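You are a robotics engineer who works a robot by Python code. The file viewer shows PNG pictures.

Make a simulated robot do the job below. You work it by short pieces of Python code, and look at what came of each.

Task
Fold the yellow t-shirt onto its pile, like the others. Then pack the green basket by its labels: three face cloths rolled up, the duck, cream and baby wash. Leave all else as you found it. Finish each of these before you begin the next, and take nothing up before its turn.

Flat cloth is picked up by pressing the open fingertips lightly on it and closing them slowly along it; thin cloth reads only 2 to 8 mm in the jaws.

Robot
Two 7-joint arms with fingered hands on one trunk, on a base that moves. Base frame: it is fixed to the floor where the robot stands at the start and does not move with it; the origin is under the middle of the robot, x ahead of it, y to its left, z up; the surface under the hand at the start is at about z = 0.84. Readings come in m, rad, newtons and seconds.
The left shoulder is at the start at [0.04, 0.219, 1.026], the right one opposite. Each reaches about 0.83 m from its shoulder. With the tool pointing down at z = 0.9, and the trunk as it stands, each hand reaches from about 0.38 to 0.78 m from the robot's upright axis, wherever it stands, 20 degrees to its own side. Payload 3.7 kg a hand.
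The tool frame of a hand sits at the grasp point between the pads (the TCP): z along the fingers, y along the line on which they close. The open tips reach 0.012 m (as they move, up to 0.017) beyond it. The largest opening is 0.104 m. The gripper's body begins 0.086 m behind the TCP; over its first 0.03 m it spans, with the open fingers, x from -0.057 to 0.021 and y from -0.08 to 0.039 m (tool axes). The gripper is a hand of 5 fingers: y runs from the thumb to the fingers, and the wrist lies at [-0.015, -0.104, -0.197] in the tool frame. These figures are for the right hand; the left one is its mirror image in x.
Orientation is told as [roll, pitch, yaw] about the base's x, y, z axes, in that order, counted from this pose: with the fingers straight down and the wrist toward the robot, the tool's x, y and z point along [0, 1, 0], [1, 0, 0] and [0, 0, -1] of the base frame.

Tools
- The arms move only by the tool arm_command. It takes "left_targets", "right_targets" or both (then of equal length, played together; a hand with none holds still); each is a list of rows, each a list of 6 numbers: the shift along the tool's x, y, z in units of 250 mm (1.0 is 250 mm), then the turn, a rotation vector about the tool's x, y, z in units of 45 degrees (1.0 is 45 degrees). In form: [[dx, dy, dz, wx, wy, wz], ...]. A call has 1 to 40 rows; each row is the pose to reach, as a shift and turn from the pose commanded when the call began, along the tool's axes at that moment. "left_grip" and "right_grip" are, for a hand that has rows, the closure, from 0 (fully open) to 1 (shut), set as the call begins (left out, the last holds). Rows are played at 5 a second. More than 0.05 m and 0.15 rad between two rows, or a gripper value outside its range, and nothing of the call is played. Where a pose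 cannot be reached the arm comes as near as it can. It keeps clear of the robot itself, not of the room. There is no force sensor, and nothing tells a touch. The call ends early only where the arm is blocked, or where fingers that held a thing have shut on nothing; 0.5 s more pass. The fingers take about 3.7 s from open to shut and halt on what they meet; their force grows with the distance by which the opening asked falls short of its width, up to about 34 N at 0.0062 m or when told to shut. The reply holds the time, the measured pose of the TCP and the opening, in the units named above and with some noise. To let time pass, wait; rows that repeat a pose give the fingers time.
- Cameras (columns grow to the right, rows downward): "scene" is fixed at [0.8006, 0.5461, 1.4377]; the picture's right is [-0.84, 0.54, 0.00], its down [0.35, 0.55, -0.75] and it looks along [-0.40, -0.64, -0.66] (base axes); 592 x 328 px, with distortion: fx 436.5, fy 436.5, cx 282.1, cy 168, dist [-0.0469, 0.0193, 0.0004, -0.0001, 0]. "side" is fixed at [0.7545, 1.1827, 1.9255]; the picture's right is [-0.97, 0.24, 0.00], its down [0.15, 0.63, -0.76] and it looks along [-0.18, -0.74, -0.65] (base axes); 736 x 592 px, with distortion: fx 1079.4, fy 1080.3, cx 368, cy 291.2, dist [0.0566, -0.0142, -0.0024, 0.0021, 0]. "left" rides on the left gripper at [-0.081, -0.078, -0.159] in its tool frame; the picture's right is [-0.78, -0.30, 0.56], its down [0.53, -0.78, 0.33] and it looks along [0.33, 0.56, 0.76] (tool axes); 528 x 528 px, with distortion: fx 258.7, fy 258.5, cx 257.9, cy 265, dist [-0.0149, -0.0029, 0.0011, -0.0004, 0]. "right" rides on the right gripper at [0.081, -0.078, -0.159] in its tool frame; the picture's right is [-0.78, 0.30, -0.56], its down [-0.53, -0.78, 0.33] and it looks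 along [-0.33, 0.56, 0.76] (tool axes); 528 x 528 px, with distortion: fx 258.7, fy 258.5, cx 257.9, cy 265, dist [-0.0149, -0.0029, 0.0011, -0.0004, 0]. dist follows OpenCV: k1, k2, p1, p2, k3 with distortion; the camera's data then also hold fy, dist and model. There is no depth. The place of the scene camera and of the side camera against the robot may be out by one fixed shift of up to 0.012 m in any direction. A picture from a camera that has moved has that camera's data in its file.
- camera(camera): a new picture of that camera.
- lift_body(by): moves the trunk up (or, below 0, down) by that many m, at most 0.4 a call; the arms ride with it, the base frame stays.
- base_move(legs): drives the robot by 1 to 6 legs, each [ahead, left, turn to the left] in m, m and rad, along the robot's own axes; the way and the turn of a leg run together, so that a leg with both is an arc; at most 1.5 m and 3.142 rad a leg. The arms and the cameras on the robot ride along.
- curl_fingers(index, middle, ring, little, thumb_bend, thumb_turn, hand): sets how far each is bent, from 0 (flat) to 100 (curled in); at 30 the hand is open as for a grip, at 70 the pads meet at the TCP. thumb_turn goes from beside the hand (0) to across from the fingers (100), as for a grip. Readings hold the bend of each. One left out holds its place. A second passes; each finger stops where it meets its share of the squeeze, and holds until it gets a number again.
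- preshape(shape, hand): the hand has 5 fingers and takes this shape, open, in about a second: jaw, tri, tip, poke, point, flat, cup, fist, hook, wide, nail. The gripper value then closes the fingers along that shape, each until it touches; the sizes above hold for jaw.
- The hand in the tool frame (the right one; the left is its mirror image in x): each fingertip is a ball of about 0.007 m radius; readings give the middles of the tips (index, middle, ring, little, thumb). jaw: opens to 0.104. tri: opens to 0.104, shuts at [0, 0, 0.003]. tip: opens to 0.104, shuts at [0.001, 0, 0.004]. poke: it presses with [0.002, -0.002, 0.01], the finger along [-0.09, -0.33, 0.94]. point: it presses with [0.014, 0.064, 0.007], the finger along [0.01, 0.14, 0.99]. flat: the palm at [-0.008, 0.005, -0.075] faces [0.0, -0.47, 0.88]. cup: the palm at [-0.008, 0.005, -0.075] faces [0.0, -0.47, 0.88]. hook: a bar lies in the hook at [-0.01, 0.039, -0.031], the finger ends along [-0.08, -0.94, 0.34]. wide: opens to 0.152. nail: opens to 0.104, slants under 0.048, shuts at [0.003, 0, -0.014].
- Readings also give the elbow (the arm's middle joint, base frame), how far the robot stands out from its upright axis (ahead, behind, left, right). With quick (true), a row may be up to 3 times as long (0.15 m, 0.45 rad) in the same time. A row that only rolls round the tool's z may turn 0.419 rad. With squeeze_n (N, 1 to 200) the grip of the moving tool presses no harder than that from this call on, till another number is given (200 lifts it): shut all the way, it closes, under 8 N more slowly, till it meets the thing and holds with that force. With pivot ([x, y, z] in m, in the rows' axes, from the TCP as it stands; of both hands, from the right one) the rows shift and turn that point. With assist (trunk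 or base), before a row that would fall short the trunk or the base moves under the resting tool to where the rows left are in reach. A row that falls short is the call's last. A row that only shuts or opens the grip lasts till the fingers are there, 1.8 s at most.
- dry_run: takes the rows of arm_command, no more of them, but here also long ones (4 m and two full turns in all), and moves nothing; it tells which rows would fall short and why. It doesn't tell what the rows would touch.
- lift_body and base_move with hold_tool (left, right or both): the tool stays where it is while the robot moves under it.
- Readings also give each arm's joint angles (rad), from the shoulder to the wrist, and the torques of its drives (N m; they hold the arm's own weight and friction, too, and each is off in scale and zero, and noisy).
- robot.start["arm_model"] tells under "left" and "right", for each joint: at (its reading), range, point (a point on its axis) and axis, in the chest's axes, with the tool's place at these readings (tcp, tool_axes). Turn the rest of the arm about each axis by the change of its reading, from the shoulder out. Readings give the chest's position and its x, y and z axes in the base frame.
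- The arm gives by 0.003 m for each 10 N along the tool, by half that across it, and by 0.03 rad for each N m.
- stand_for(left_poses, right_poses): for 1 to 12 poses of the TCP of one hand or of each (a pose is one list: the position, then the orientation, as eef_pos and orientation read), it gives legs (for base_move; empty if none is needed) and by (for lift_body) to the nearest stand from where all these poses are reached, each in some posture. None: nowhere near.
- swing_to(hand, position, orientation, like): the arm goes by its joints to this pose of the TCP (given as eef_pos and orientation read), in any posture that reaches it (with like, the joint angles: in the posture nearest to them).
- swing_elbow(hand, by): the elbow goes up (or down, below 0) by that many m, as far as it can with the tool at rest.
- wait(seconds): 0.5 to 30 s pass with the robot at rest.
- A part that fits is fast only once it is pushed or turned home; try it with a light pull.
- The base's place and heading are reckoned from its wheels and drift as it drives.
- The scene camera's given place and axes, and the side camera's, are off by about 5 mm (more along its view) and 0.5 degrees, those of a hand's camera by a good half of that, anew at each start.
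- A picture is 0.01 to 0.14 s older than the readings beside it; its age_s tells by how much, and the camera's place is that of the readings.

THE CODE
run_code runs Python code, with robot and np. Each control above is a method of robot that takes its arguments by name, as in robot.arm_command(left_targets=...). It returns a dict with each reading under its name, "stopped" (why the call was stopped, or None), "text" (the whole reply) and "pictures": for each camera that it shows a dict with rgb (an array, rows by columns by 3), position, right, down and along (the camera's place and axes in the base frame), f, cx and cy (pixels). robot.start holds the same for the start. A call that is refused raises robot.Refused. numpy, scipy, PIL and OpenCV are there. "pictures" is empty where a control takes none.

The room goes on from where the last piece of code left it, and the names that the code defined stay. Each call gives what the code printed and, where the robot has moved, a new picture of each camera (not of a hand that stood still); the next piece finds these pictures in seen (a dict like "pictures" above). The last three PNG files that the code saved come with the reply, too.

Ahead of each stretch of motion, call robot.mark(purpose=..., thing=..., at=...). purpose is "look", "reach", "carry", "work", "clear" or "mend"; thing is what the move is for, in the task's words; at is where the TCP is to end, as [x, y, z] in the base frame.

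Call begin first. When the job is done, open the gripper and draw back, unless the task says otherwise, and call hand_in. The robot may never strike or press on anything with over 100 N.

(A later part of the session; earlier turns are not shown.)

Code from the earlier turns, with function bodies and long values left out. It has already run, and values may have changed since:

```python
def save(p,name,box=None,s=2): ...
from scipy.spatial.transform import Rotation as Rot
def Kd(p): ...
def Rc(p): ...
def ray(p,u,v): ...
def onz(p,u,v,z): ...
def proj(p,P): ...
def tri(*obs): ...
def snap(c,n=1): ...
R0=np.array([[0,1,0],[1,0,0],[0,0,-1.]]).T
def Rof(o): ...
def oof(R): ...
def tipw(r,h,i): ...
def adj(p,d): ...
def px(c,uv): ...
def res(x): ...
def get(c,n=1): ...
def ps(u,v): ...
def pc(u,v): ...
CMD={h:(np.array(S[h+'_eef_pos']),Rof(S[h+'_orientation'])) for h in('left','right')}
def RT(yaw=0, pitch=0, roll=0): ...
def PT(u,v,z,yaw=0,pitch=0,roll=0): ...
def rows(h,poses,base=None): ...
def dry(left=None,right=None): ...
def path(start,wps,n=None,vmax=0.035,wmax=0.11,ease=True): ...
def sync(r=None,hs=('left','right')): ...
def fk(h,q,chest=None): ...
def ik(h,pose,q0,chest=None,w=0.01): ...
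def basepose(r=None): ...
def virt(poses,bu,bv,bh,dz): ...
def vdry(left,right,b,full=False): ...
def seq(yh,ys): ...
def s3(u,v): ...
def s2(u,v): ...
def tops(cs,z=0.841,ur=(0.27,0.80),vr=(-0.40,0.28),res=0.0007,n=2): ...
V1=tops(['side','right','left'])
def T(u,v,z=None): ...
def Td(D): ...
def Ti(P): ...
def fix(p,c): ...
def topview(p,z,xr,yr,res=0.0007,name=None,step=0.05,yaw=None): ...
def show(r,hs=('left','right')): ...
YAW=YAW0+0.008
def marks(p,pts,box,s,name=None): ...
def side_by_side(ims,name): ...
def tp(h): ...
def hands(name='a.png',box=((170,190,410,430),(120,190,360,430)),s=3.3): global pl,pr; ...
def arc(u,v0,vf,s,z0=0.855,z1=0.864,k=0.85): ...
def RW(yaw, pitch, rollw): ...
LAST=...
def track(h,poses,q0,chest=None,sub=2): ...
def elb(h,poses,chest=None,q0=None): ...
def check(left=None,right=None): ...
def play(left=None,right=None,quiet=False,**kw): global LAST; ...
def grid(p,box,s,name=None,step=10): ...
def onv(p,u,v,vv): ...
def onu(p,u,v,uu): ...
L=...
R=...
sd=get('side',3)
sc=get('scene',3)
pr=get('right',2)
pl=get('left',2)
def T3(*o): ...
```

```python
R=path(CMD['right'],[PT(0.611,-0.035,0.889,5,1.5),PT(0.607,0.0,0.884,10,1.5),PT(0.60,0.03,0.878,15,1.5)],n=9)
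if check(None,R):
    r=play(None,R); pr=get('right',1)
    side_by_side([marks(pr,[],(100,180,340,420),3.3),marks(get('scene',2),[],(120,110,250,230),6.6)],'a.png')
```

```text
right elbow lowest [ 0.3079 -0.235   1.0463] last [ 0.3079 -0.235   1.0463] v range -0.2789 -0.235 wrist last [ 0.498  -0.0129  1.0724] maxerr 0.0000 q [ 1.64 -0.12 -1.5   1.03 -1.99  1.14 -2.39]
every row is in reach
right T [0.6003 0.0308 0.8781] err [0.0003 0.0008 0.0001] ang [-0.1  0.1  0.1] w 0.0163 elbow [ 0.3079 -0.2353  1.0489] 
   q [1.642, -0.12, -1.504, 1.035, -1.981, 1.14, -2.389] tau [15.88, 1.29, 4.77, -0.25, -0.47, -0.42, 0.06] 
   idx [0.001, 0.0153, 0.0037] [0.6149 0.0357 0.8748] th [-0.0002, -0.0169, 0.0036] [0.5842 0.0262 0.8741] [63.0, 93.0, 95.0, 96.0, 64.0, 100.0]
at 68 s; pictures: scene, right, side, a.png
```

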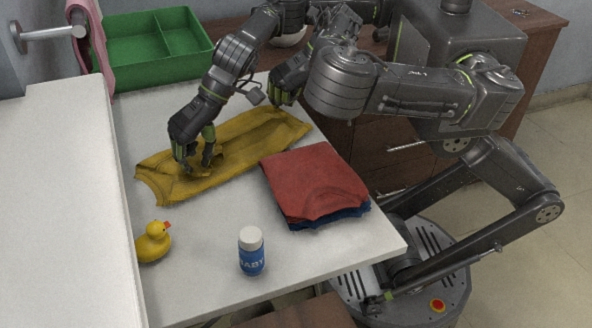

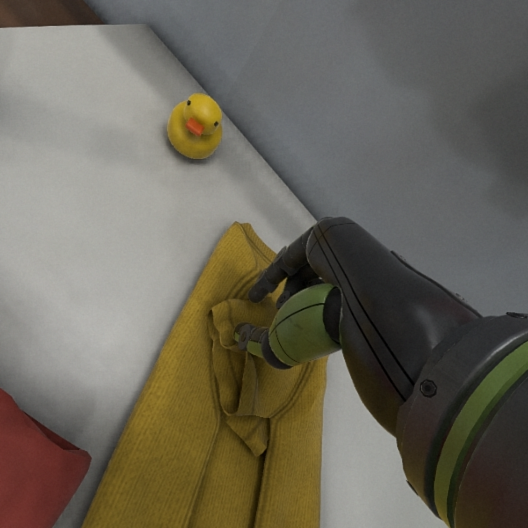

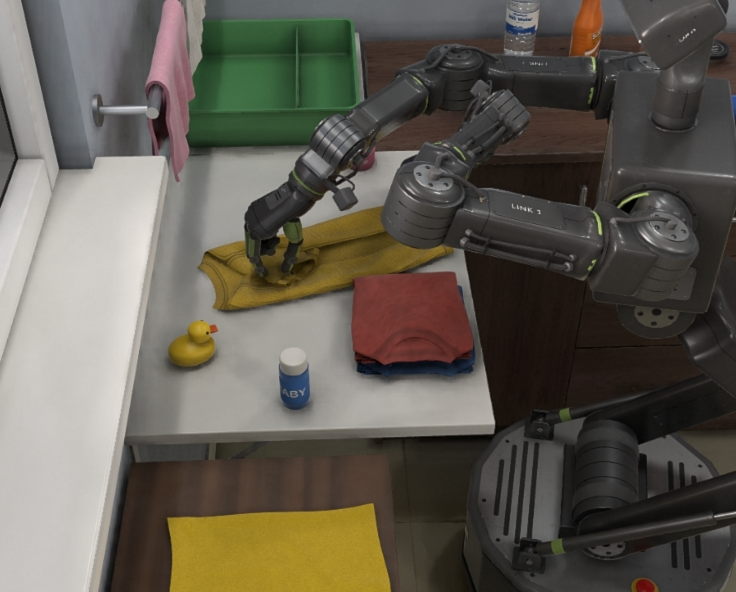

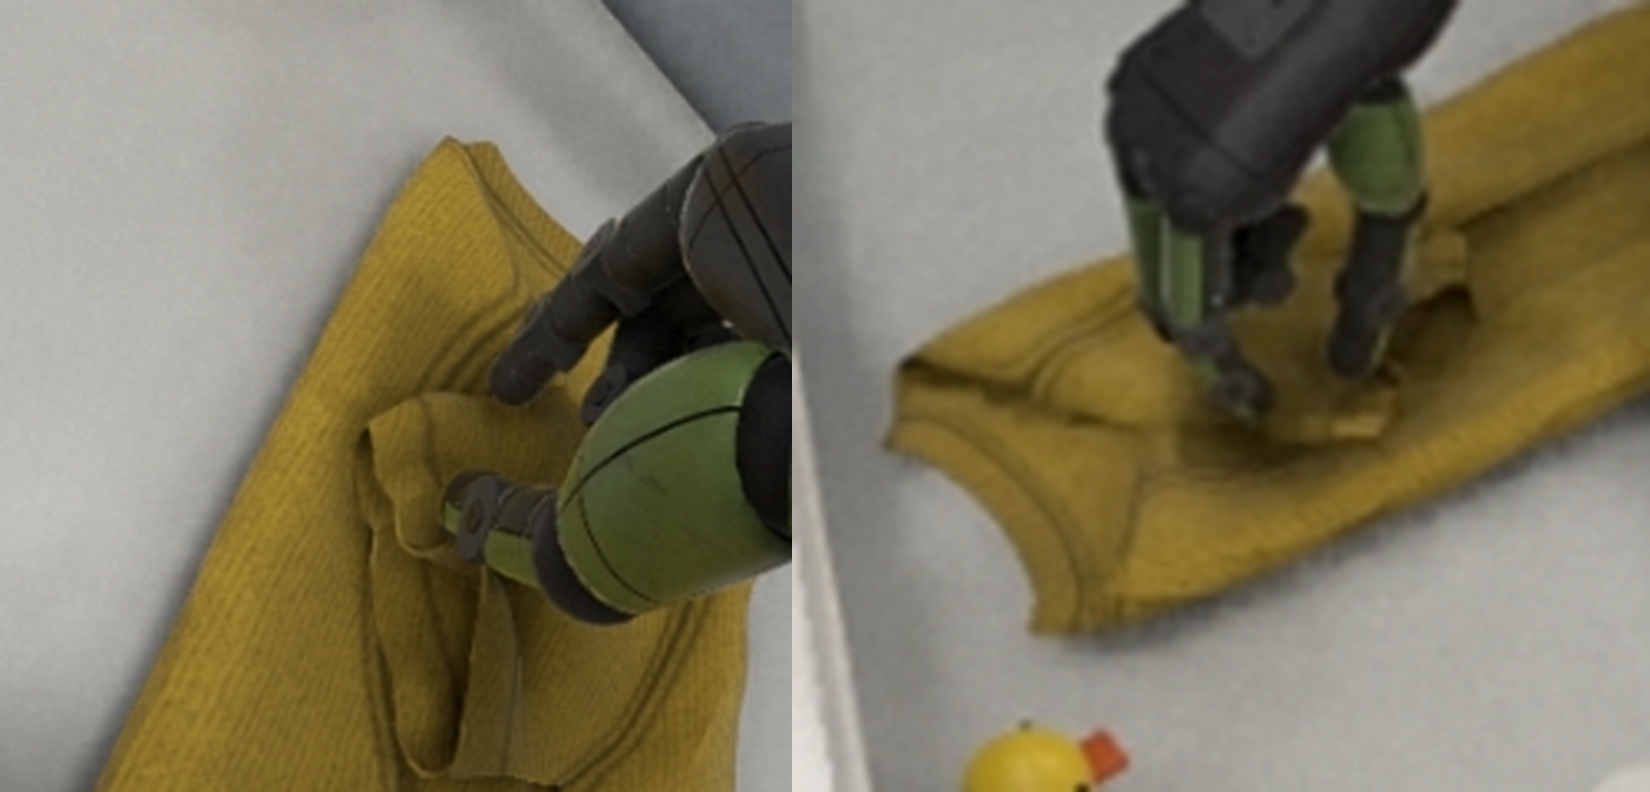

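```python
robot.mark(purpose='mend',thing='yellow t-shirt, slide the strip back straight',at=list(T(0.645,-0.065,0.857)))
R=path(CMD['right'],[PT(0.598,0.04,0.90,12,1.5),PT(0.60,-0.08,0.94,5),PT(0.60,-0.29,0.96,-8,0,10)],n=16)
L=path(CMD['left'],[PT(0.37,-0.02,0.93,0),PT(0.44,0.11,0.95,5),PT(0.56,0.105,0.91,15,1.5),PT(0.585,0.092,0.858,16,1.5)],n=18)
R=R+[R[-1]]*2
def camd(L,R): return np.round([np.linalg.norm((a[0]+a[1]@[-0.081,-0.078,-0.159])-(b[0]+b[1]@[0.081,-0.078,-0.159])) for a,b in zip(L,R)],2)
print(camd(L,R))
if check(L,R):
    r=play(L,R,left_grip=0.66,right_grip=0.62); V=tops(['side','left'],z=0.845)
```

```text
[0.33 0.32 0.3  0.28 0.25 0.22 0.2  0.19 0.19 0.19 0.19 0.19 0.2  0.21
 0.22 0.24 0.24 0.25]
left elbow lowest [0.3683 0.3492 1.0626] last [0.3683 0.3492 1.0626] v range 0.2126 0.4056 wrist last [0.4756 0.0762 1.0524] maxerr 0.0000 q [ 1.74  0.76 -1.7   1.81  1.01 -1.52  1.58]
right elbow lowest [ 0.3072 -0.2232  1.0584] last [ 0.23   -0.4292  1.0645] v range -0.4292 -0.2212 wrist last [ 0.4897 -0.324   1.1516] maxerr 0.0000 q [ 1.7   0.55 -1.35  1.21 -1.8   1.25 -2.49]
every row is in reach
left T [0.5847 0.092  0.8572] err [-0.0003  0.     -0.0008] ang [-0.   0.3 -0.3] w 0.0337 elbow [0.3668 0.3502 1.0688] 
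   q [1.772, 0.756, -1.738, 1.813, 1.035, -1.501, 1.585] tau [9.4, -0.33, 7.92, -0.54, -1.0, 0.0, -0.24] 
   idx [0.0002, 0.0246, 0.004] [0.6084 0.0989 0.8537] th [-0.0007, -0.0248, 0.0032] [0.5611 0.0847 0.8535] [56.0, 93.0, 95.0, 96.0, 57.0, 100.0]
right T [ 0.5997 -0.2904  0.9609] err [-0.0003 -0.0004  0.0009] ang [-0.2  0.   0. ] w 0.037 elbow [ 0.2259 -0.4301  1.0729] 
   q [1.738, 0.557, -1.415, 1.222, -1.765, 1.225, -2.477] tau [16.88, -0.47, 5.41, -0.66, -0.28, -0.56, 0.04] 
   idx [-0.0007, 0.0267, 0.0039] [ 0.6262 -0.2941  0.957 ] th [-0.0008, -0.0281, 0.0027] [ 0.5719 -0.2868  0.9581] [54.0, 93.0, 95.0, 96.0, 56.0, 100.0]
at 72 s; pictures: scene, right, left, side, top_side.png, top_left.png
```

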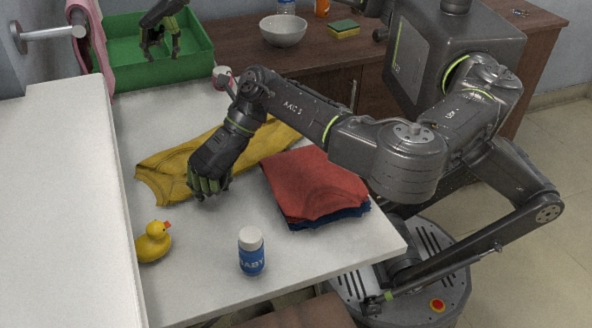

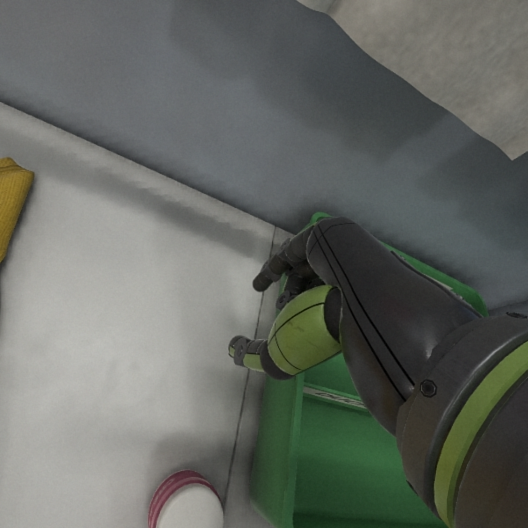

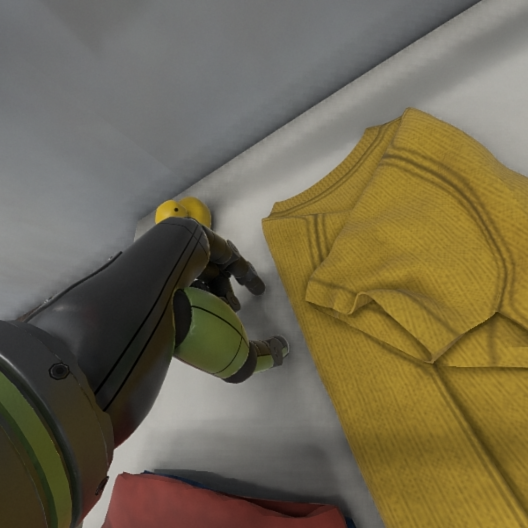

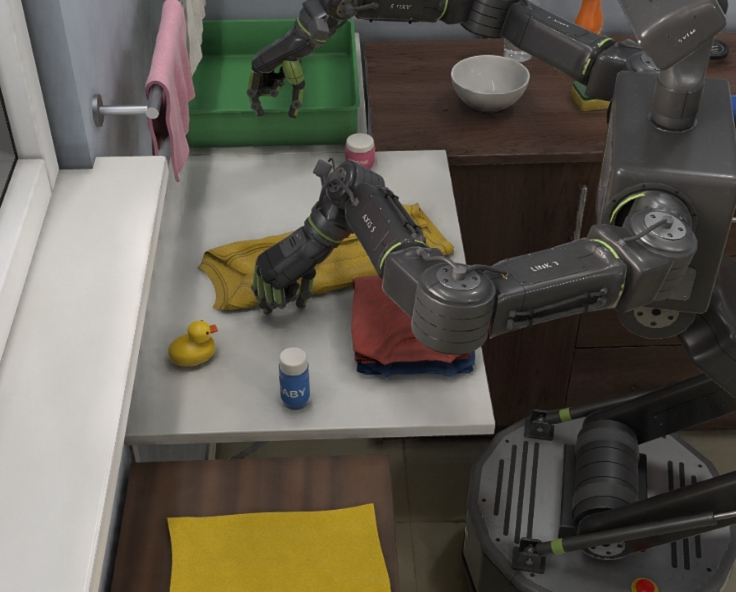

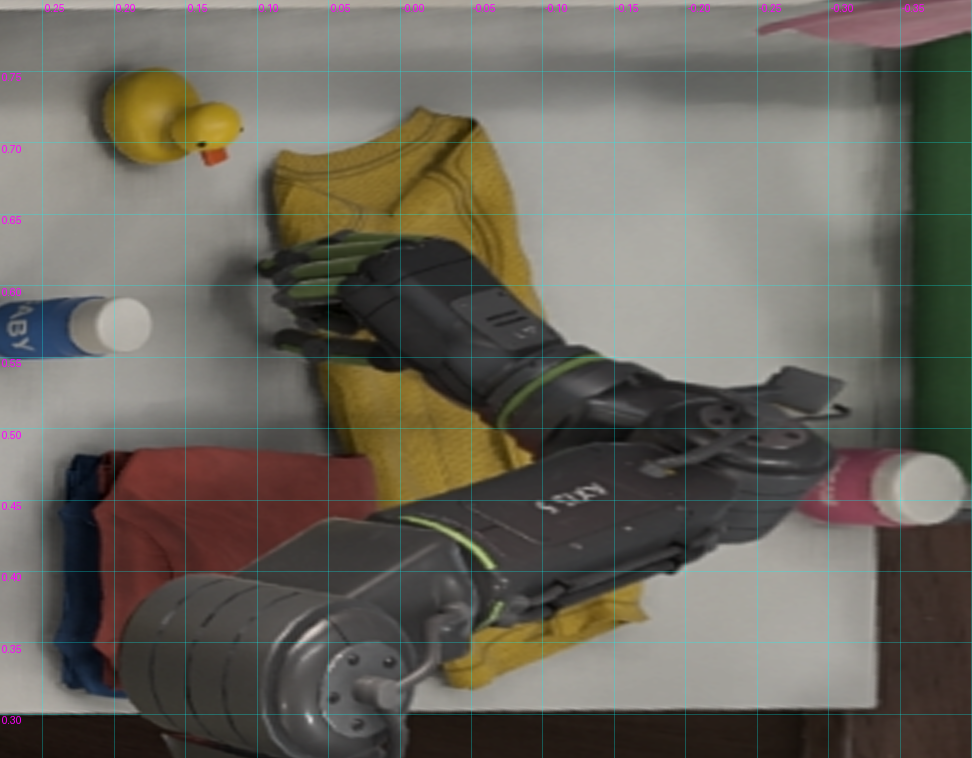

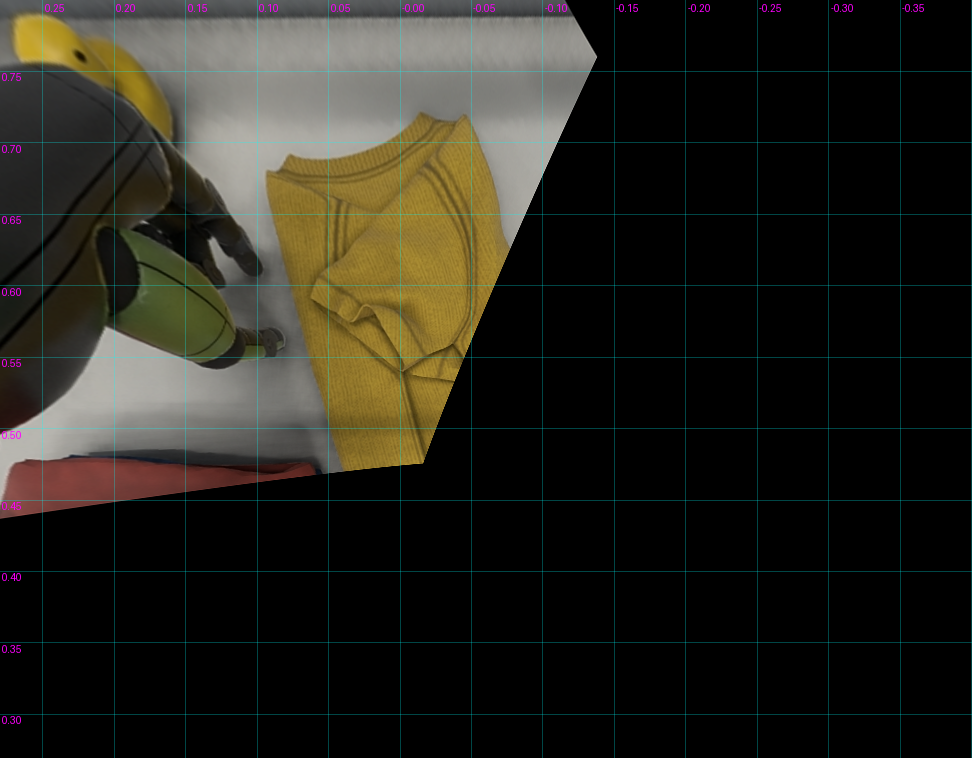

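```python
H=np.array([0.345,-0.10]); L=[]
for s in np.linspace(0,1,13)[1:]:
    a=np.radians(38.7-29.5*s); L.append(PT(H[0]+0.305*np.cos(a),H[1]+0.305*np.sin(a),0.857,16-27*s,1.5))
L+=path(L[-1],[PT(0.652,-0.043,0.875,-10,1.5),PT(0.66,-0.06,0.90,-10,1.5,-8)],n=4)
print(camd(L,[CMD['right']]*len(L)))
if check(L):
    r=play(L); V=tops(['side','left','right'],z=0.846)
```

```text
[0.24 0.23 0.23 0.22 0.21 0.2  0.2  0.19 0.18 0.18 0.17 0.16 0.16 0.16
 0.15 0.15]
left elbow lowest [0.4011 0.242  1.0604] last [0.3995 0.2458 1.0688] v range 0.242 0.3404 wrist last [5.5960e-01 7.0000e-04 1.0904e+00] maxerr 0.0000 q [ 1.72  0.42 -1.61  1.25  1.22 -1.13  1.02]
every row is in reach
left T [ 0.6601 -0.0604  0.9001] err [ 0.0001 -0.0004  0.0001] ang [-0.1 -0.1  0. ] w 0.0337 elbow [0.3997 0.2476 1.0662] 
   q [1.712, 0.421, -1.583, 1.265, 1.203, -1.147, 1.028] tau [11.75, 0.67, 7.3, -0.19, -0.74, 0.48, -0.23] 
   idx [0.0002, 0.0246, 0.004] [ 0.6844 -0.065   0.8968] th [-0.0007, -0.0248, 0.0032] [ 0.6356 -0.0573  0.8963] [56.0, 93.0, 95.0, 96.0, 57.0, 100.0]
at 76 s; pictures: scene, left, side, top_side.png, top_left.png, top_right.png
```

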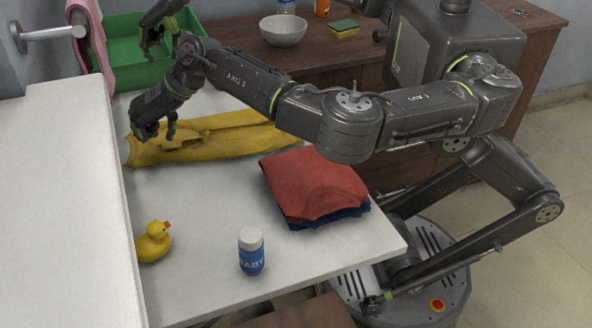

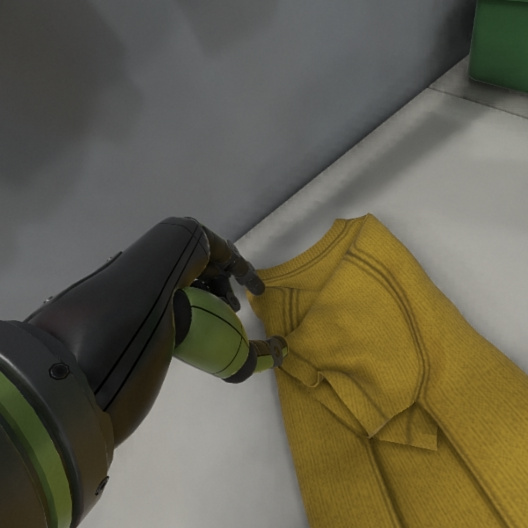

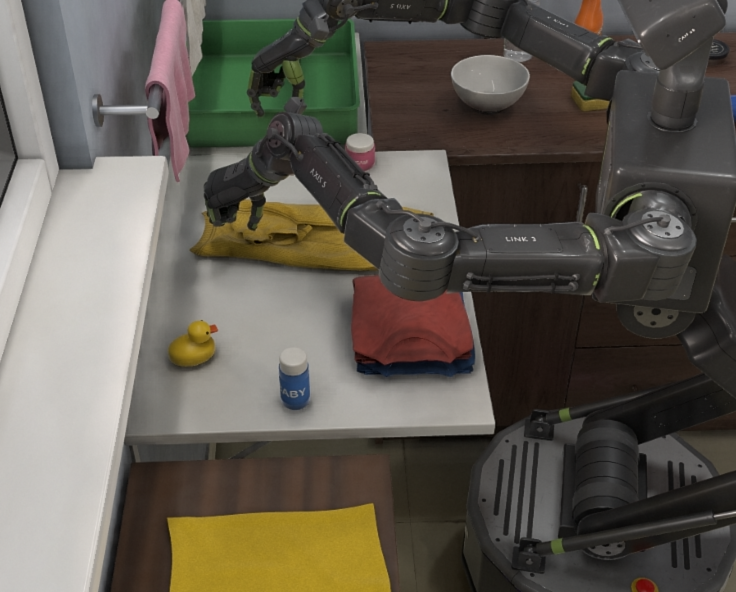

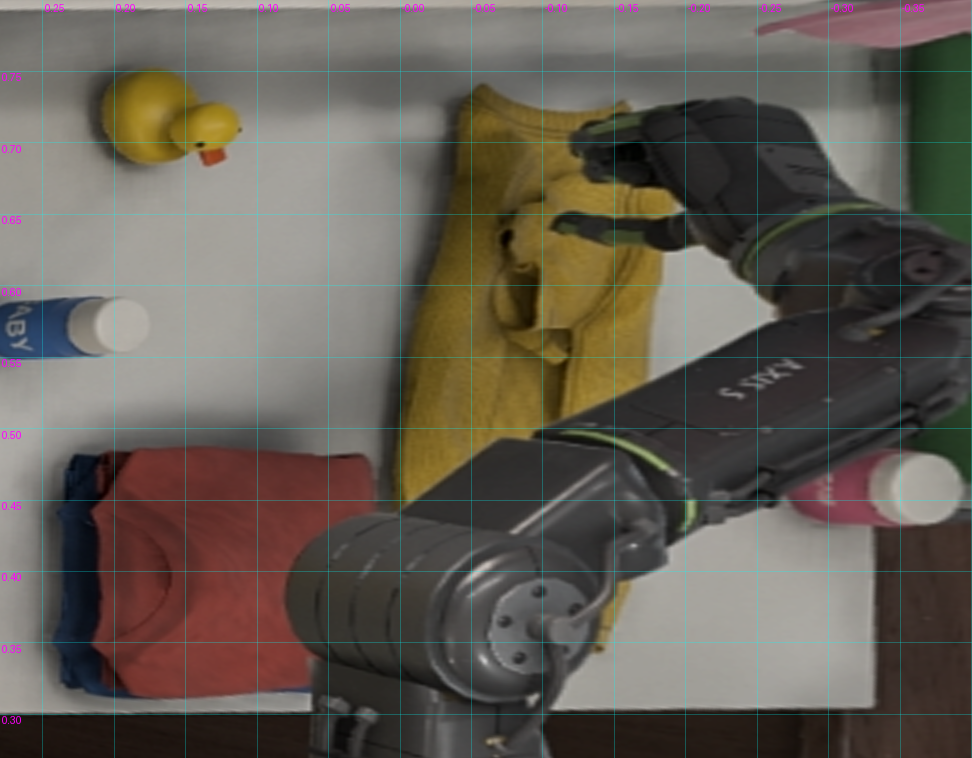

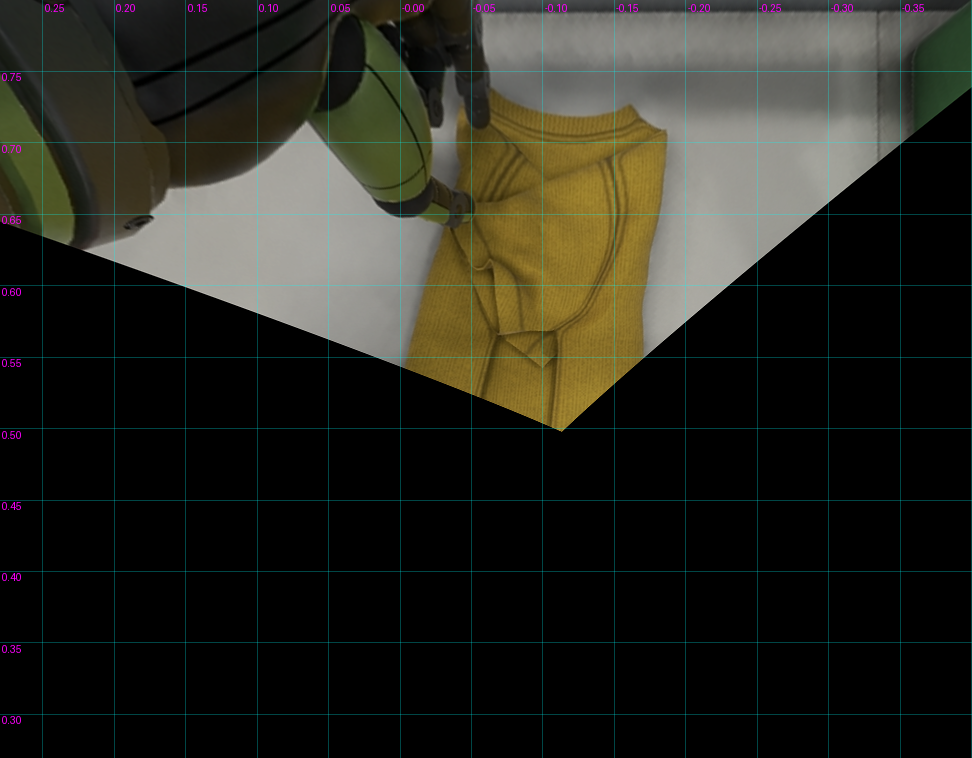

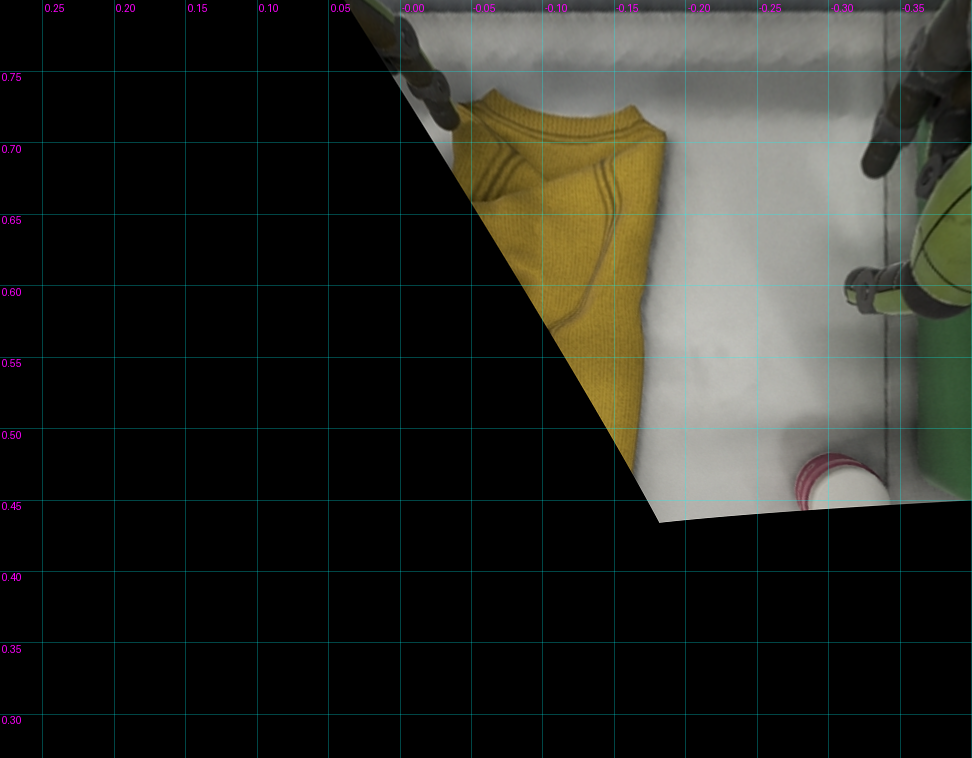

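```python
PHI=-7
def RF(lean,pitch,phi=None,toe=0):
    phi=PHI if phi is None else phi
    return RT(phi,pitch,0)@R0.T@Rot.from_euler('x',lean,degrees=True).as_matrix()@Rot.from_euler('z',toe,degrees=True).as_matrix()@R0
ax=np.array([np.cos(np.radians(PHI)),np.sin(np.radians(PHI))])
def SF(c,ds,z,lean,pitch): return (T(*(np.array(c)+ax*ds),z),RF(lean,pitch))
cL,cR=(0.703,-0.059),(0.689,-0.162)
def foldpath(c,lean):
    return [SF(c,0,0.89,lean,1.5),SF(c,0,0.856,lean,1.5)],[SF(c,-0.04,0.91,lean,6),SF(c,-0.10,0.975,lean,15),SF(c,-0.155,1.0,lean,25)],[SF(c,-0.21,0.965,lean,38),SF(c,-0.27,0.88,lean,50)]
for dz0,dz1 in [(0,0),(0.06,0.06),(0.1,0.1),(0,0.14)]:
    print('---',dz0,dz1)
    for h,c,lean in(('left',cL,-27),('right',cR,27)):
        a,b,c2=foldpath(c,lean)
        ch=lambda dz:(np.array(LAST['chest position'])+[0,0,dz],np.array(LAST['chest axes']).T)
        p1=path(CMD[h],a); o=elb(h,p1,ch(dz0))
        p2=path(p1[-1],b); o=track(h,p2,o[-1][0],ch(dz0)); o=elb(h,path(p2[-1],c2),ch(dz1),o[-1][0])
    print(vdry(sum(foldpath(cL,-27),[]),sum(foldpath(cR,27),[]),(*Ti(basepose()[0])[:2],np.degrees(basepose()[1]-YAW),dz1)))
```

```text
--- 0 0
left elbow lowest [0.4001 0.2637 1.0115] last [0.4001 0.2637 1.0115] v range 0.2473 0.2637 wrist last [0.6075 0.0564 1.0221] maxerr 0.0000 q [ 1.52  0.48 -1.48  1.11  1.3  -0.83  0.96]
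left elbow lowest [0.3403 0.378  0.9419] last [0.3403 0.378  0.9419] v range 0.3756 0.3834 wrist last [0.2542 0.0995 0.9076] maxerr 0.0082 q [ 1.21  0.85 -1.78  2.51 -0.55 -1.44  1.95]
right elbow lowest [ 0.2883 -0.336   1.0016] last [ 0.2883 -0.336   1.0016] v range -0.4103 -0.3327 wrist last [ 0.5683 -0.2509  1.0221] maxerr 0.0000 q [ 1.49  0.2  -1.36  0.8  -1.73  0.85 -2.52]
right elbow lowest [ 0.0876 -0.4672  0.8427] last [ 0.0876 -0.4672  0.8427] v range -0.4855 -0.4672 wrist last [ 0.1969 -0.2083  0.9269] maxerr 0.1140 q [ 0.64  0.8  -1.07  2.51 -2.86  1.08 -1.67]
left : row 7 (row 7: joint 4 at its end (1 is at the shoulder); short by 0.035 m and 0.07 rad | right : row 7 (row 7: joint 5 at its end (1 is at the shoulder); short by 0.09 m and 0.175 rad
--- 0.06 0.06
left elbow lowest [0.3982 0.2609 1.0441] last [0.3982 0.2609 1.0441] v range 0.25 0.2628 wrist last [0.6075 0.0564 1.0221] maxerr 0.0000 q [ 1.43  0.47 -1.51  1.09  1.25 -0.72  0.97]
left elbow lowest [0.3209 0.3805 0.9607] last [0.3209 0.3805 0.9607] v range 0.3775 0.3842 wrist last [0.2525 0.0999 0.9086] maxerr 0.0000 q [ 1.    0.85 -1.79  2.39 -0.76 -1.37  2.  ]
right elbow lowest [ 0.2863 -0.3311  1.0312] last [ 0.2863 -0.3311  1.0312] v range -0.4196 -0.3311 wrist last [ 0.5683 -0.2509  1.0221] maxerr 0.0001 q [ 1.39  0.18 -1.37  0.77 -1.75  0.76 -2.55]
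right elbow lowest [-0.0042 -0.3856  0.81  ] last [-0.0042 -0.3856  0.81  ] v range -0.4785 -0.3856 wrist last [ 0.1945 -0.2094  0.9347] maxerr 0.1094 q [ 0.09  0.55 -0.65  2.42 -2.86  0.76 -2.15]
right : row 6, 7 (row 6: joint 5 at its end (1 is at the shoulder); short by 0.018 m and 0.07 rad
--- 0.1 0.1
left elbow lowest [0.3962 0.2553 1.0656] last [0.3962 0.2553 1.0656] v range 0.2487 0.2591 wrist last [0.6075 0.0564 1.0221] maxerr 0.0000 q [ 1.37  0.45 -1.54  1.04  1.23 -0.65  0.97]
left elbow lowest [0.3059 0.3805 0.976 ] last [0.3059 0.3805 0.976 ] v range 0.3777 0.3847 wrist last [0.2525 0.0999 0.9086] maxerr 0.0000 q [ 0.88  0.83 -1.76  2.29 -0.88 -1.32  2.06]
right elbow lowest [ 0.2852 -0.322   1.0515] last [ 0.2852 -0.322   1.0515] v range -0.4224 -0.322 wrist last [ 0.5683 -0.2509  1.0221] maxerr 0.0000 q [ 1.33  0.16 -1.37  0.7  -1.74  0.69 -2.61]
right elbow lowest [-0.0592 -0.2567  0.8119] last [-0.0592 -0.2567  0.8119] v range -0.4726 -0.2567 wrist last [ 0.2133 -0.2073  0.9086] maxerr 0.0951 q [-0.19  0.16 -0.35  2.21 -2.86  0.41 -2.99]
right : row 6, 7 (row 6: joint 5 at its end (1 is at the shoulder); short by 0.029 m and 0.105 rad
--- 0 0.14
left elbow lowest [0.4001 0.2637 1.0115] last [0.4001 0.2637 1.0115] v range 0.2473 0.2637 wrist last [0.6075 0.0564 1.0221] maxerr 0.0000 q [ 1.52  0.48 -1.48  1.11  1.3  -0.83  0.96]
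left elbow lowest [0.3031 0.3729 1.0036] last [0.3031 0.3729 1.0036] v range 0.3729 0.3815 wrist last [0.2525 0.0999 0.9086] maxerr 0.0000 q [ 0.84  0.8  -1.82  2.17 -0.97 -1.32  2.15]
right elbow lowest [ 0.2883 -0.336   1.0016] last [ 0.2883 -0.336   1.0016] v range -0.4103 -0.3327 wrist last [ 0.5683 -0.2509  1.0221] maxerr 0.0000 q [ 1.49  0.2  -1.36  0.8  -1.73  0.85 -2.52]
right elbow lowest [-0.0479 -0.2783  0.8532] last [-0.0693 -0.2645  0.8546] v range -0.4696 -0.2645 wrist last [ 0.2134 -0.2073  0.9085] maxerr 0.0888 q [-0.22  0.19 -0.37  2.1  -2.86  0.25 -3.  ]
every row is in reach
at 76 s; pictures: scene, side
```

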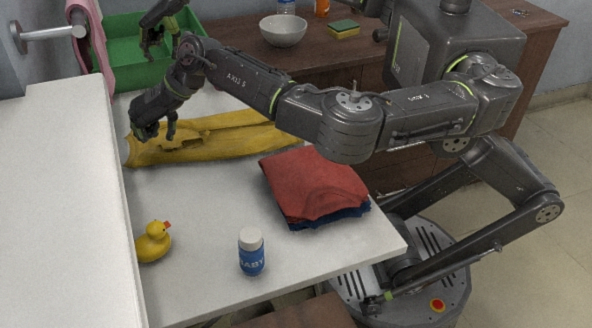

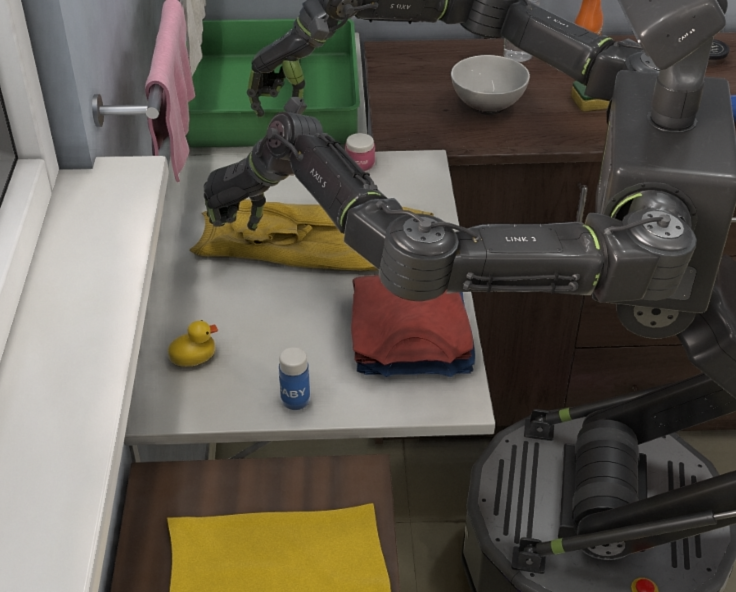

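```python
HP={'right':np.array([[0,0,0.012],[0,0.07,0],[0,-0.068,0],[-0.058,0.05,-0.05],[0.024,0.05,-0.05],[-0.058,0,-0.12],[0.081,-0.078,-0.159],[0.11,-0.078,-0.159],[-0.015,-0.104,-0.197]])}
HP['left']=HP['right']*[-1,1,1]
def handpts(h,q,chest=None):
    p,Q,pts,_=fk(h,q,chest); return Ti(p+HP[h]@Q.T),Ti(pts)
def flip(q): 
    q=np.array(q,float).copy(); q[4]+=np.pi*(1 if q[4]<0 else -1); q[5]*=-1; q[6]+=np.pi*(1 if q[6]<0 else -1); return q
q0=np.array(LAST['right_joint angles'])
tgt=PT(0.49,-0.27,0.99,-7,1.5,15)
q1=flip(track('right',path(CMD['right'],[tgt]),q0)[-1][0]); print(q0,q1.round(2))
for s in np.linspace(0,1,9):
    P,J=handpts('right',q0+(q1-q0)*s); print('%.2f'%s,'tcp',P[0],'umax %.3f vmax %.3f zmin %.3f'%(P[:,0].max(),P[:,1].max(),P[:,2].min()),'elbow',J[3])
print('left pts',handpts('left',LAST['left_joint angles'])[0][[0,7,8]])
vr=V1['right']; vl=V1['left']
print('pink R corner',onu(vr,292,48,0.71),'white corner L',onu(vr,330,101,0.71),'white corner R',onu(vr,465,221,0.71),'blue',onu(vr,479,233,0.71))
print('white R', T3((vr,465,221),(V['right'],512,160)))
for dz1 in (0.0,0.10,0.14):
    ch=lambda dz:(np.array(LAST['chest position'])+[0,0,dz],np.array(LAST['chest axes']).T)
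    a,b,c2=foldpath(cR,27)
    p1=path(tgt,a); o=elb('right',p1,ch(min(dz1,0.1)),q1); p2=path(p1[-1],b); o=track('right',p2,o[-1][0],ch(min(dz1,0.1))); o=elb('right',path(p2[-1],c2),ch(dz1),o[-1][0])
```

```text
[ 1.737  0.557 -1.415  1.223 -1.765  1.223 -2.475] [ 1.77  0.84 -1.35  1.75  1.42 -1.29  0.93]
0.00 tcp [ 0.5989 -0.2896  0.9506] umax 0.668 vmax -0.201 zmin 0.951 elbow [ 0.2267 -0.4327  1.0728]
0.12 tcp [ 0.6014 -0.1784  1.0262] umax 0.667 vmax -0.171 zmin 1.012 elbow [ 0.2189 -0.4411  1.0733]
0.25 tcp [ 0.5973 -0.1354  1.1414] umax 0.656 vmax -0.135 zmin 1.062 elbow [ 0.2107 -0.4492  1.0736]
0.38 tcp [ 0.606  -0.1685  1.2379] umax 0.649 vmax -0.154 zmin 1.131 elbow [ 0.2023 -0.4571  1.0738]
0.50 tcp [ 0.6289 -0.2426  1.2684] umax 0.653 vmax -0.171 zmin 1.125 elbow [ 0.1937 -0.4646  1.0739]
0.62 tcp [ 0.6472 -0.307   1.2237] umax 0.663 vmax -0.234 zmin 1.063 elbow [ 0.1847 -0.4719  1.0739]
0.75 tcp [ 0.636  -0.3291  1.1332] umax 0.664 vmax -0.247 zmin 1.070 elbow [ 0.1756 -0.4788  1.0737]
0.88 tcp [ 0.5823 -0.3082  1.0406] umax 0.635 vmax -0.201 zmin 1.019 elbow [ 0.1662 -0.4854  1.0734]
1.00 tcp [ 0.4908 -0.2671  0.9784] umax 0.559 vmax -0.196 zmin 0.978 elbow [ 0.1565 -0.4917  1.073 ]
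left pts [[ 6.5880e-01 -6.2100e-02  8.8970e-01]
 [ 5.6230e-01 -1.3190e-01  1.0720e+00]
 [ 5.5830e-01 -2.0000e-04  1.0917e+00]]
pink R corner [ 0.71   -0.1283  1.1022] white corner L [ 0.71   -0.1758  1.0933] white corner R [ 0.71   -0.4054  1.0964] blue [ 0.71   -0.442   1.0976]
white R (array([ 0.7124, -0.4088,  1.0953]), [0.0003, 0.0003])
right elbow lowest [ 0.2884 -0.336   1.0021] last [ 0.2884 -0.336   1.0021] v range -0.4742 -0.3339 wrist last [ 0.5684 -0.2508  1.0221] maxerr 0.0000 q [ 1.49  0.2  -1.36  0.8   1.42 -0.85  0.63]
right elbow lowest [ 0.1283 -0.488   0.9105] last [ 0.1283 -0.488   0.9105] v range -0.4895 -0.472 wrist last [ 0.2134 -0.2072  0.9085] maxerr 0.0000 q [ 1.03  0.86 -1.53  2.43 -0.5  -1.09  1.84]
right elbow lowest [ 0.2854 -0.3221  1.0521] last [ 0.2854 -0.3221  1.0521] v range -0.4854 -0.3221 wrist last [ 0.5684 -0.2508  1.0221] maxerr 0.0000 q [ 1.33  0.16 -1.38  0.7   1.41 -0.69  0.54]
right elbow lowest [ 0.0862 -0.4691  0.9446] last [ 0.0862 -0.4691  0.9446] v range -0.4782 -0.4691 wrist last [ 0.2134 -0.2072  0.9085] maxerr 0.0000 q [ 0.68  0.82 -1.45  2.21 -0.87 -0.92  1.96]
right elbow lowest [ 0.2854 -0.3221  1.0521] last [ 0.2854 -0.3221  1.0521] v range -0.4854 -0.3221 wrist last [ 0.5684 -0.2508  1.0221] maxerr 0.0000 q [ 1.33  0.16 -1.38  0.7   1.41 -0.69  0.54]
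right elbow lowest [ 0.0725 -0.4584  0.9646] last [ 0.0725 -0.4584  0.9646] v range -0.4728 -0.4584 wrist last [ 0.2134 -0.2072  0.9085] maxerr 0.0000 q [ 0.57  0.79 -1.42  2.1  -1.02 -0.86  2.05]
at 76 s; pictures: none, as the robot has not moved
```

```python
robot.mark(purpose='reach',thing='yellow t-shirt, shoulders',at=list(T(*cL,0.856)))
L=path(CMD['left'],[SF(cL,-0.005,0.885,-27,1.5)],n=7)
R=path(CMD['right'],[PT(0.51,-0.32,0.97,-7,1.5,10)],n=7)
if check(L,R):
    r=play(L,R,left_grip=0.62,quiet=True)
    r=robot.lift_body(by=0.10,hold_tool='both'); LAST=r; show(r); print(r['chest position'])
def swing_q(h,pose,q,dz,chest=None):
    # same tool pose, elbow raised by dz
    q=np.array(q,float); z0=fk(h,q,chest)[2][3][2]
    for i in range(200):
        p,Q,pts,axs=fk(h,q,chest)
        if (pts[3][2]-z0-dz)*np.sign(dz)>=0: break
        J=np.vstack([np.cross(axs,p-pts).T,axs.T]); n=np.linalg.svd(J)[2][-1]
        d=fk(h,q+0.01*n,chest)[2][3][2]-pts[3][2]
        q=track(h,[pose],q+0.02*n*np.sign(d)*np.sign(dz),chest)[0][0]
    return q
q0=np.array(LAST['right_joint angles'])
tgt=(T(0.55,-0.25,0.96),RF(22,1.5))
q1=flip(track('right',path(CMD['right'],[tgt]),q0)[-1][0]); q1=swing_q('right',tgt,q1,0.06); print(q0,q1.round(2))
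for s in np.linspace(0,1,9):
    P,J=handpts('right',q0+(q1-q0)*s); print('%.2f'%s,'tcp',P[0],'umax %.3f vmax %.3f zmin %.3f'%(P[:,0].max(),P[:,1].max(),P[:,2].min()),'elbow',J[3])
print('left pts',handpts('left',LAST['left_joint angles'])[0][[0,7,8]].round(3))
a,b,c2=foldpath(cR,27)
p1=path(tgt,a); o=elb('right',p1,None,q1); p2=path(p1[-1],b); o=track('right',p2,o[-1][0]); o=elb('right',path(p2[-1],c2),None,o[-1][0])
```

```text
left elbow lowest [0.3996 0.2674 1.0256] last [0.3996 0.2674 1.0256] v range 0.2496 0.2674 wrist last [0.6026 0.057  1.0511] maxerr 0.0000 q [ 1.57  0.49 -1.47  1.14  1.32 -0.88  0.97]
right elbow lowest [ 0.1538 -0.4944  1.0669] last [ 0.1538 -0.4944  1.0669] v range -0.4944 -0.4403 wrist last [ 0.3953 -0.3554  1.1588] maxerr 0.0000 q [ 1.75  0.86 -1.39  1.64 -1.75  1.27 -2.37]
every row is in reach
left T [ 0.6977 -0.0584  0.884 ] err [-0.0003 -0.     -0.001 ] ang [0.1 0.  0. ] w 0.0377 elbow [0.3957 0.2672 1.0802] 
   q [1.415, 0.482, -1.529, 1.124, 1.218, -0.709, 1.019] tau [11.34, 0.46, 7.75, 0.43, -0.05, 0.76, -0.33] 
   idx [-0.0001, 0.0264, 0.0042] [ 0.7238 -0.0636  0.881 ] th [0.0006, -0.027, 0.0029] [ 0.6709 -0.0559  0.8805] [55.0, 93.0, 95.0, 96.0, 56.0, 100.0]
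right T [ 0.5094 -0.3207  0.9704] err [-0.0006 -0.0007  0.0004] ang [-0.   0.  -0.2] w 0.037 elbow [ 0.1411 -0.5024  1.1259] 
   q [1.569, 0.918, -1.449, 1.742, -1.911, 1.091, -2.29] tau [13.77, 0.45, 6.48, -0.71, -0.28, -0.48, 0.04] 
   idx [-0.0007, 0.0267, 0.0039] [ 0.536  -0.3241  0.9671] th [-0.0008, -0.0281, 0.0027] [ 0.4816 -0.3175  0.9669] [54.0, 93.0, 95.0, 96.0, 56.0, 100.0]
[0.0025, -0.0017, 1.123]
[ 1.569  0.918 -1.449  1.742 -1.911  1.091 -2.29 ] [ 1.77  0.75 -1.82  1.62  1.41 -0.74  1.01]
0.00 tcp [ 0.5079 -0.3198  0.9592] umax 0.577 vmax -0.231 zmin 0.959 elbow [ 0.1416 -0.5049  1.1245]
0.12 tcp [ 0.5036 -0.2132  0.9991] umax 0.568 vmax -0.204 zmin 0.985 elbow [ 0.1474 -0.5016  1.129 ]
0.25 tcp [ 0.5173 -0.1574  1.074 ] umax 0.564 vmax -0.157 zmin 1.003 elbow [ 0.153  -0.4983  1.1337]
0.38 tcp [ 0.5551 -0.1593  1.1395] umax 0.574 vmax -0.152 zmin 1.060 elbow [ 0.1584 -0.4948  1.1386]
0.50 tcp [ 0.6025 -0.1997  1.1595] umax 0.603 vmax -0.150 zmin 1.072 elbow [ 0.1635 -0.4911  1.1437]
0.62 tcp [ 0.6353 -0.2467  1.1265] umax 0.635 vmax -0.177 zmin 1.018 elbow [ 0.1685 -0.4874  1.1491]
0.75 tcp [ 0.6362 -0.2741  1.0608] umax 0.654 vmax -0.208 zmin 1.031 elbow [ 0.1732 -0.4835  1.1546]
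0.88 tcp [ 0.6042 -0.2718  0.9937] umax 0.656 vmax -0.201 zmin 0.975 elbow [ 0.1777 -0.4796  1.1604]
1.00 tcp [ 0.5508 -0.2456  0.9489] umax 0.620 vmax -0.198 zmin 0.949 elbow [ 0.1819 -0.4755  1.1663]
left pts [[ 0.696 -0.064  0.874]
 [ 0.61  -0.075  1.074]
 [ 0.601  0.056  1.051]]
right elbow lowest [ 0.2896 -0.3243  1.0768] last [ 0.2896 -0.3243  1.0768] v range -0.4534 -0.3243 wrist last [ 0.5684 -0.2508  1.0221] maxerr 0.0000 q [ 1.43  0.16 -1.68  0.7   1.68 -0.59  0.54]
right elbow lowest [ 0.1339 -0.477   0.9923] last [ 0.1339 -0.477   0.9923] v range -0.4844 -0.4743 wrist last [ 0.2134 -0.2072  0.9085] maxerr 0.0000 q [ 1.    0.8  -1.82  2.21 -0.87 -1.1   2.14]
at 80 s; pictures: scene, right, left, side
```

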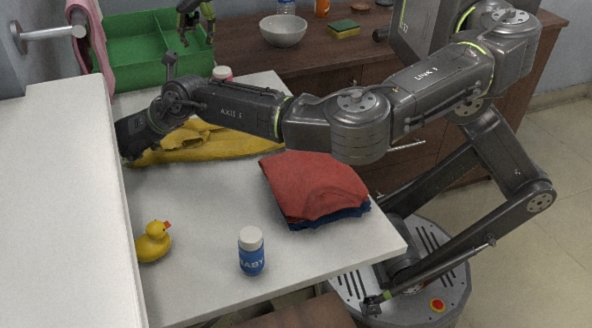

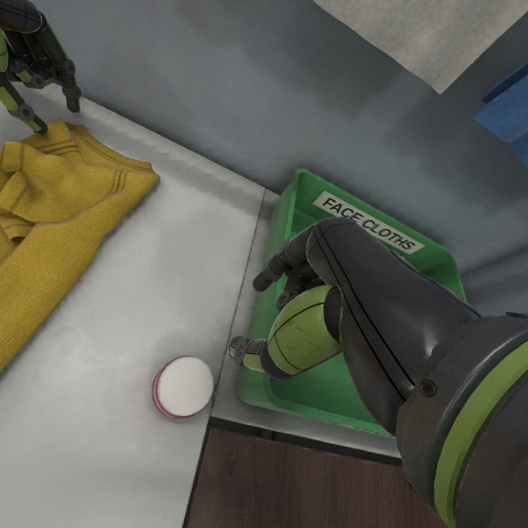

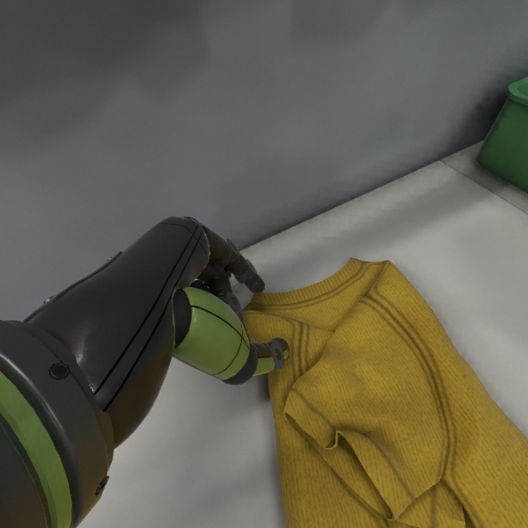

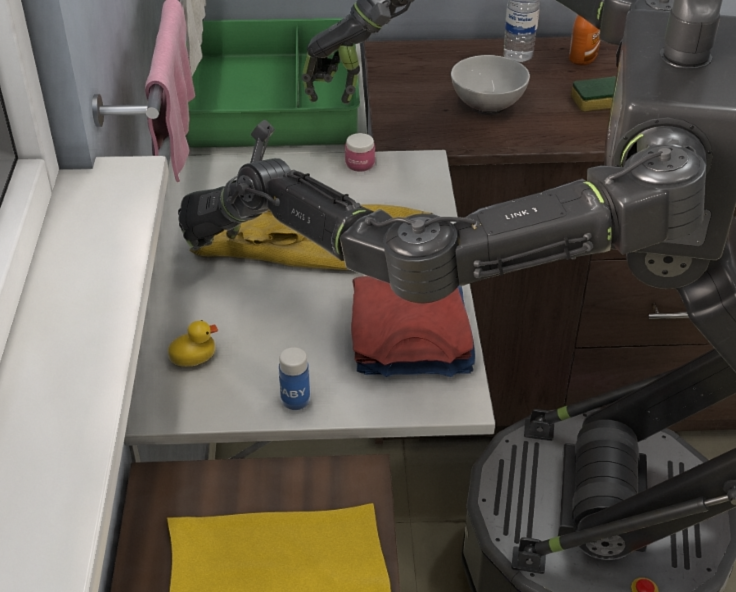

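```python
robot.mark(purpose='reach',thing='yellow t-shirt, right shoulder',at=list(T(*cR,0.856)))
r=robot.swing_to(hand='right',position=list(map(float,tgt[0])),orientation=list(map(float,oof(tgt[1]))),like=list(map(float,q1))); LAST=r
CMD['right']=tgt; show(r,['right'])
R=path(CMD['right'],[SF(cR,-0.03,0.915,27,1.5),SF(cR,0,0.885,27,1.5)],n=8)
print(camd([CMD['left']]*len(R),R))
if not r.get('stopped') and check(None,R):
    r=play(None,R,right_grip=0.62)
    pl,pr=get('left',1),get('right',1)
    side_by_side([marks(pl,tp('left'),(180,210,400,430),3.6),marks(pr,tp('right'),(130,210,350,430),3.6)],'a.png')
    side_by_side([topview(p,0.846,(0.58,0.78),(-0.22,0.0),res=0.0003) for p in(pl,pr)],'b.png')
```

```text
right T [ 0.5502 -0.2505  0.9602] err [ 0.0002 -0.0005  0.0002] ang [-0.1  0.2  0.2] w 0.037 elbow [ 0.1788 -0.4769  1.1551] 
   q [1.714, 0.768, -1.733, 1.621, 1.388, -0.784, 0.986] tau [14.14, -0.63, 6.23, -1.19, -0.33, 0.9, 0.12] 
   idx [-0.0007, 0.0267, 0.0039] [ 0.5769 -0.2528  0.957 ] th [-0.0008, -0.0281, 0.0027] [ 0.5224 -0.2469  0.9567] [54.0, 93.0, 95.0, 96.0, 56.0, 100.0]
[0.22 0.19 0.17 0.14 0.12 0.11 0.1  0.1 ]
right elbow lowest [ 0.2888 -0.332   1.0875] last [ 0.2888 -0.332   1.0875] v range -0.4632 -0.332 wrist last [ 0.5684 -0.2508  1.0511] maxerr 0.0000 q [ 1.46  0.19 -1.62  0.76  1.61 -0.65  0.59]
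every row is in reach
right T [ 0.69   -0.1618  0.8849] err [ 0.001   0.0002 -0.0001] ang [ 0.1 -0.   0. ] w 0.037 elbow [ 0.2858 -0.3332  1.0871] 
   q [1.457, 0.197, -1.595, 0.773, 1.585, -0.654, 0.602] tau [18.54, 0.63, 3.96, 0.18, -0.02, 0.98, 0.11] 
   idx [-0.0007, 0.0267, 0.0039] [ 0.7168 -0.1639  0.8818] th [-0.0008, -0.0281, 0.0027] [ 0.6623 -0.1579  0.8814] [54.0, 93.0, 95.0, 96.0, 56.0, 100.0]
at 88 s; pictures: scene, right, side, a.png, b.png
```

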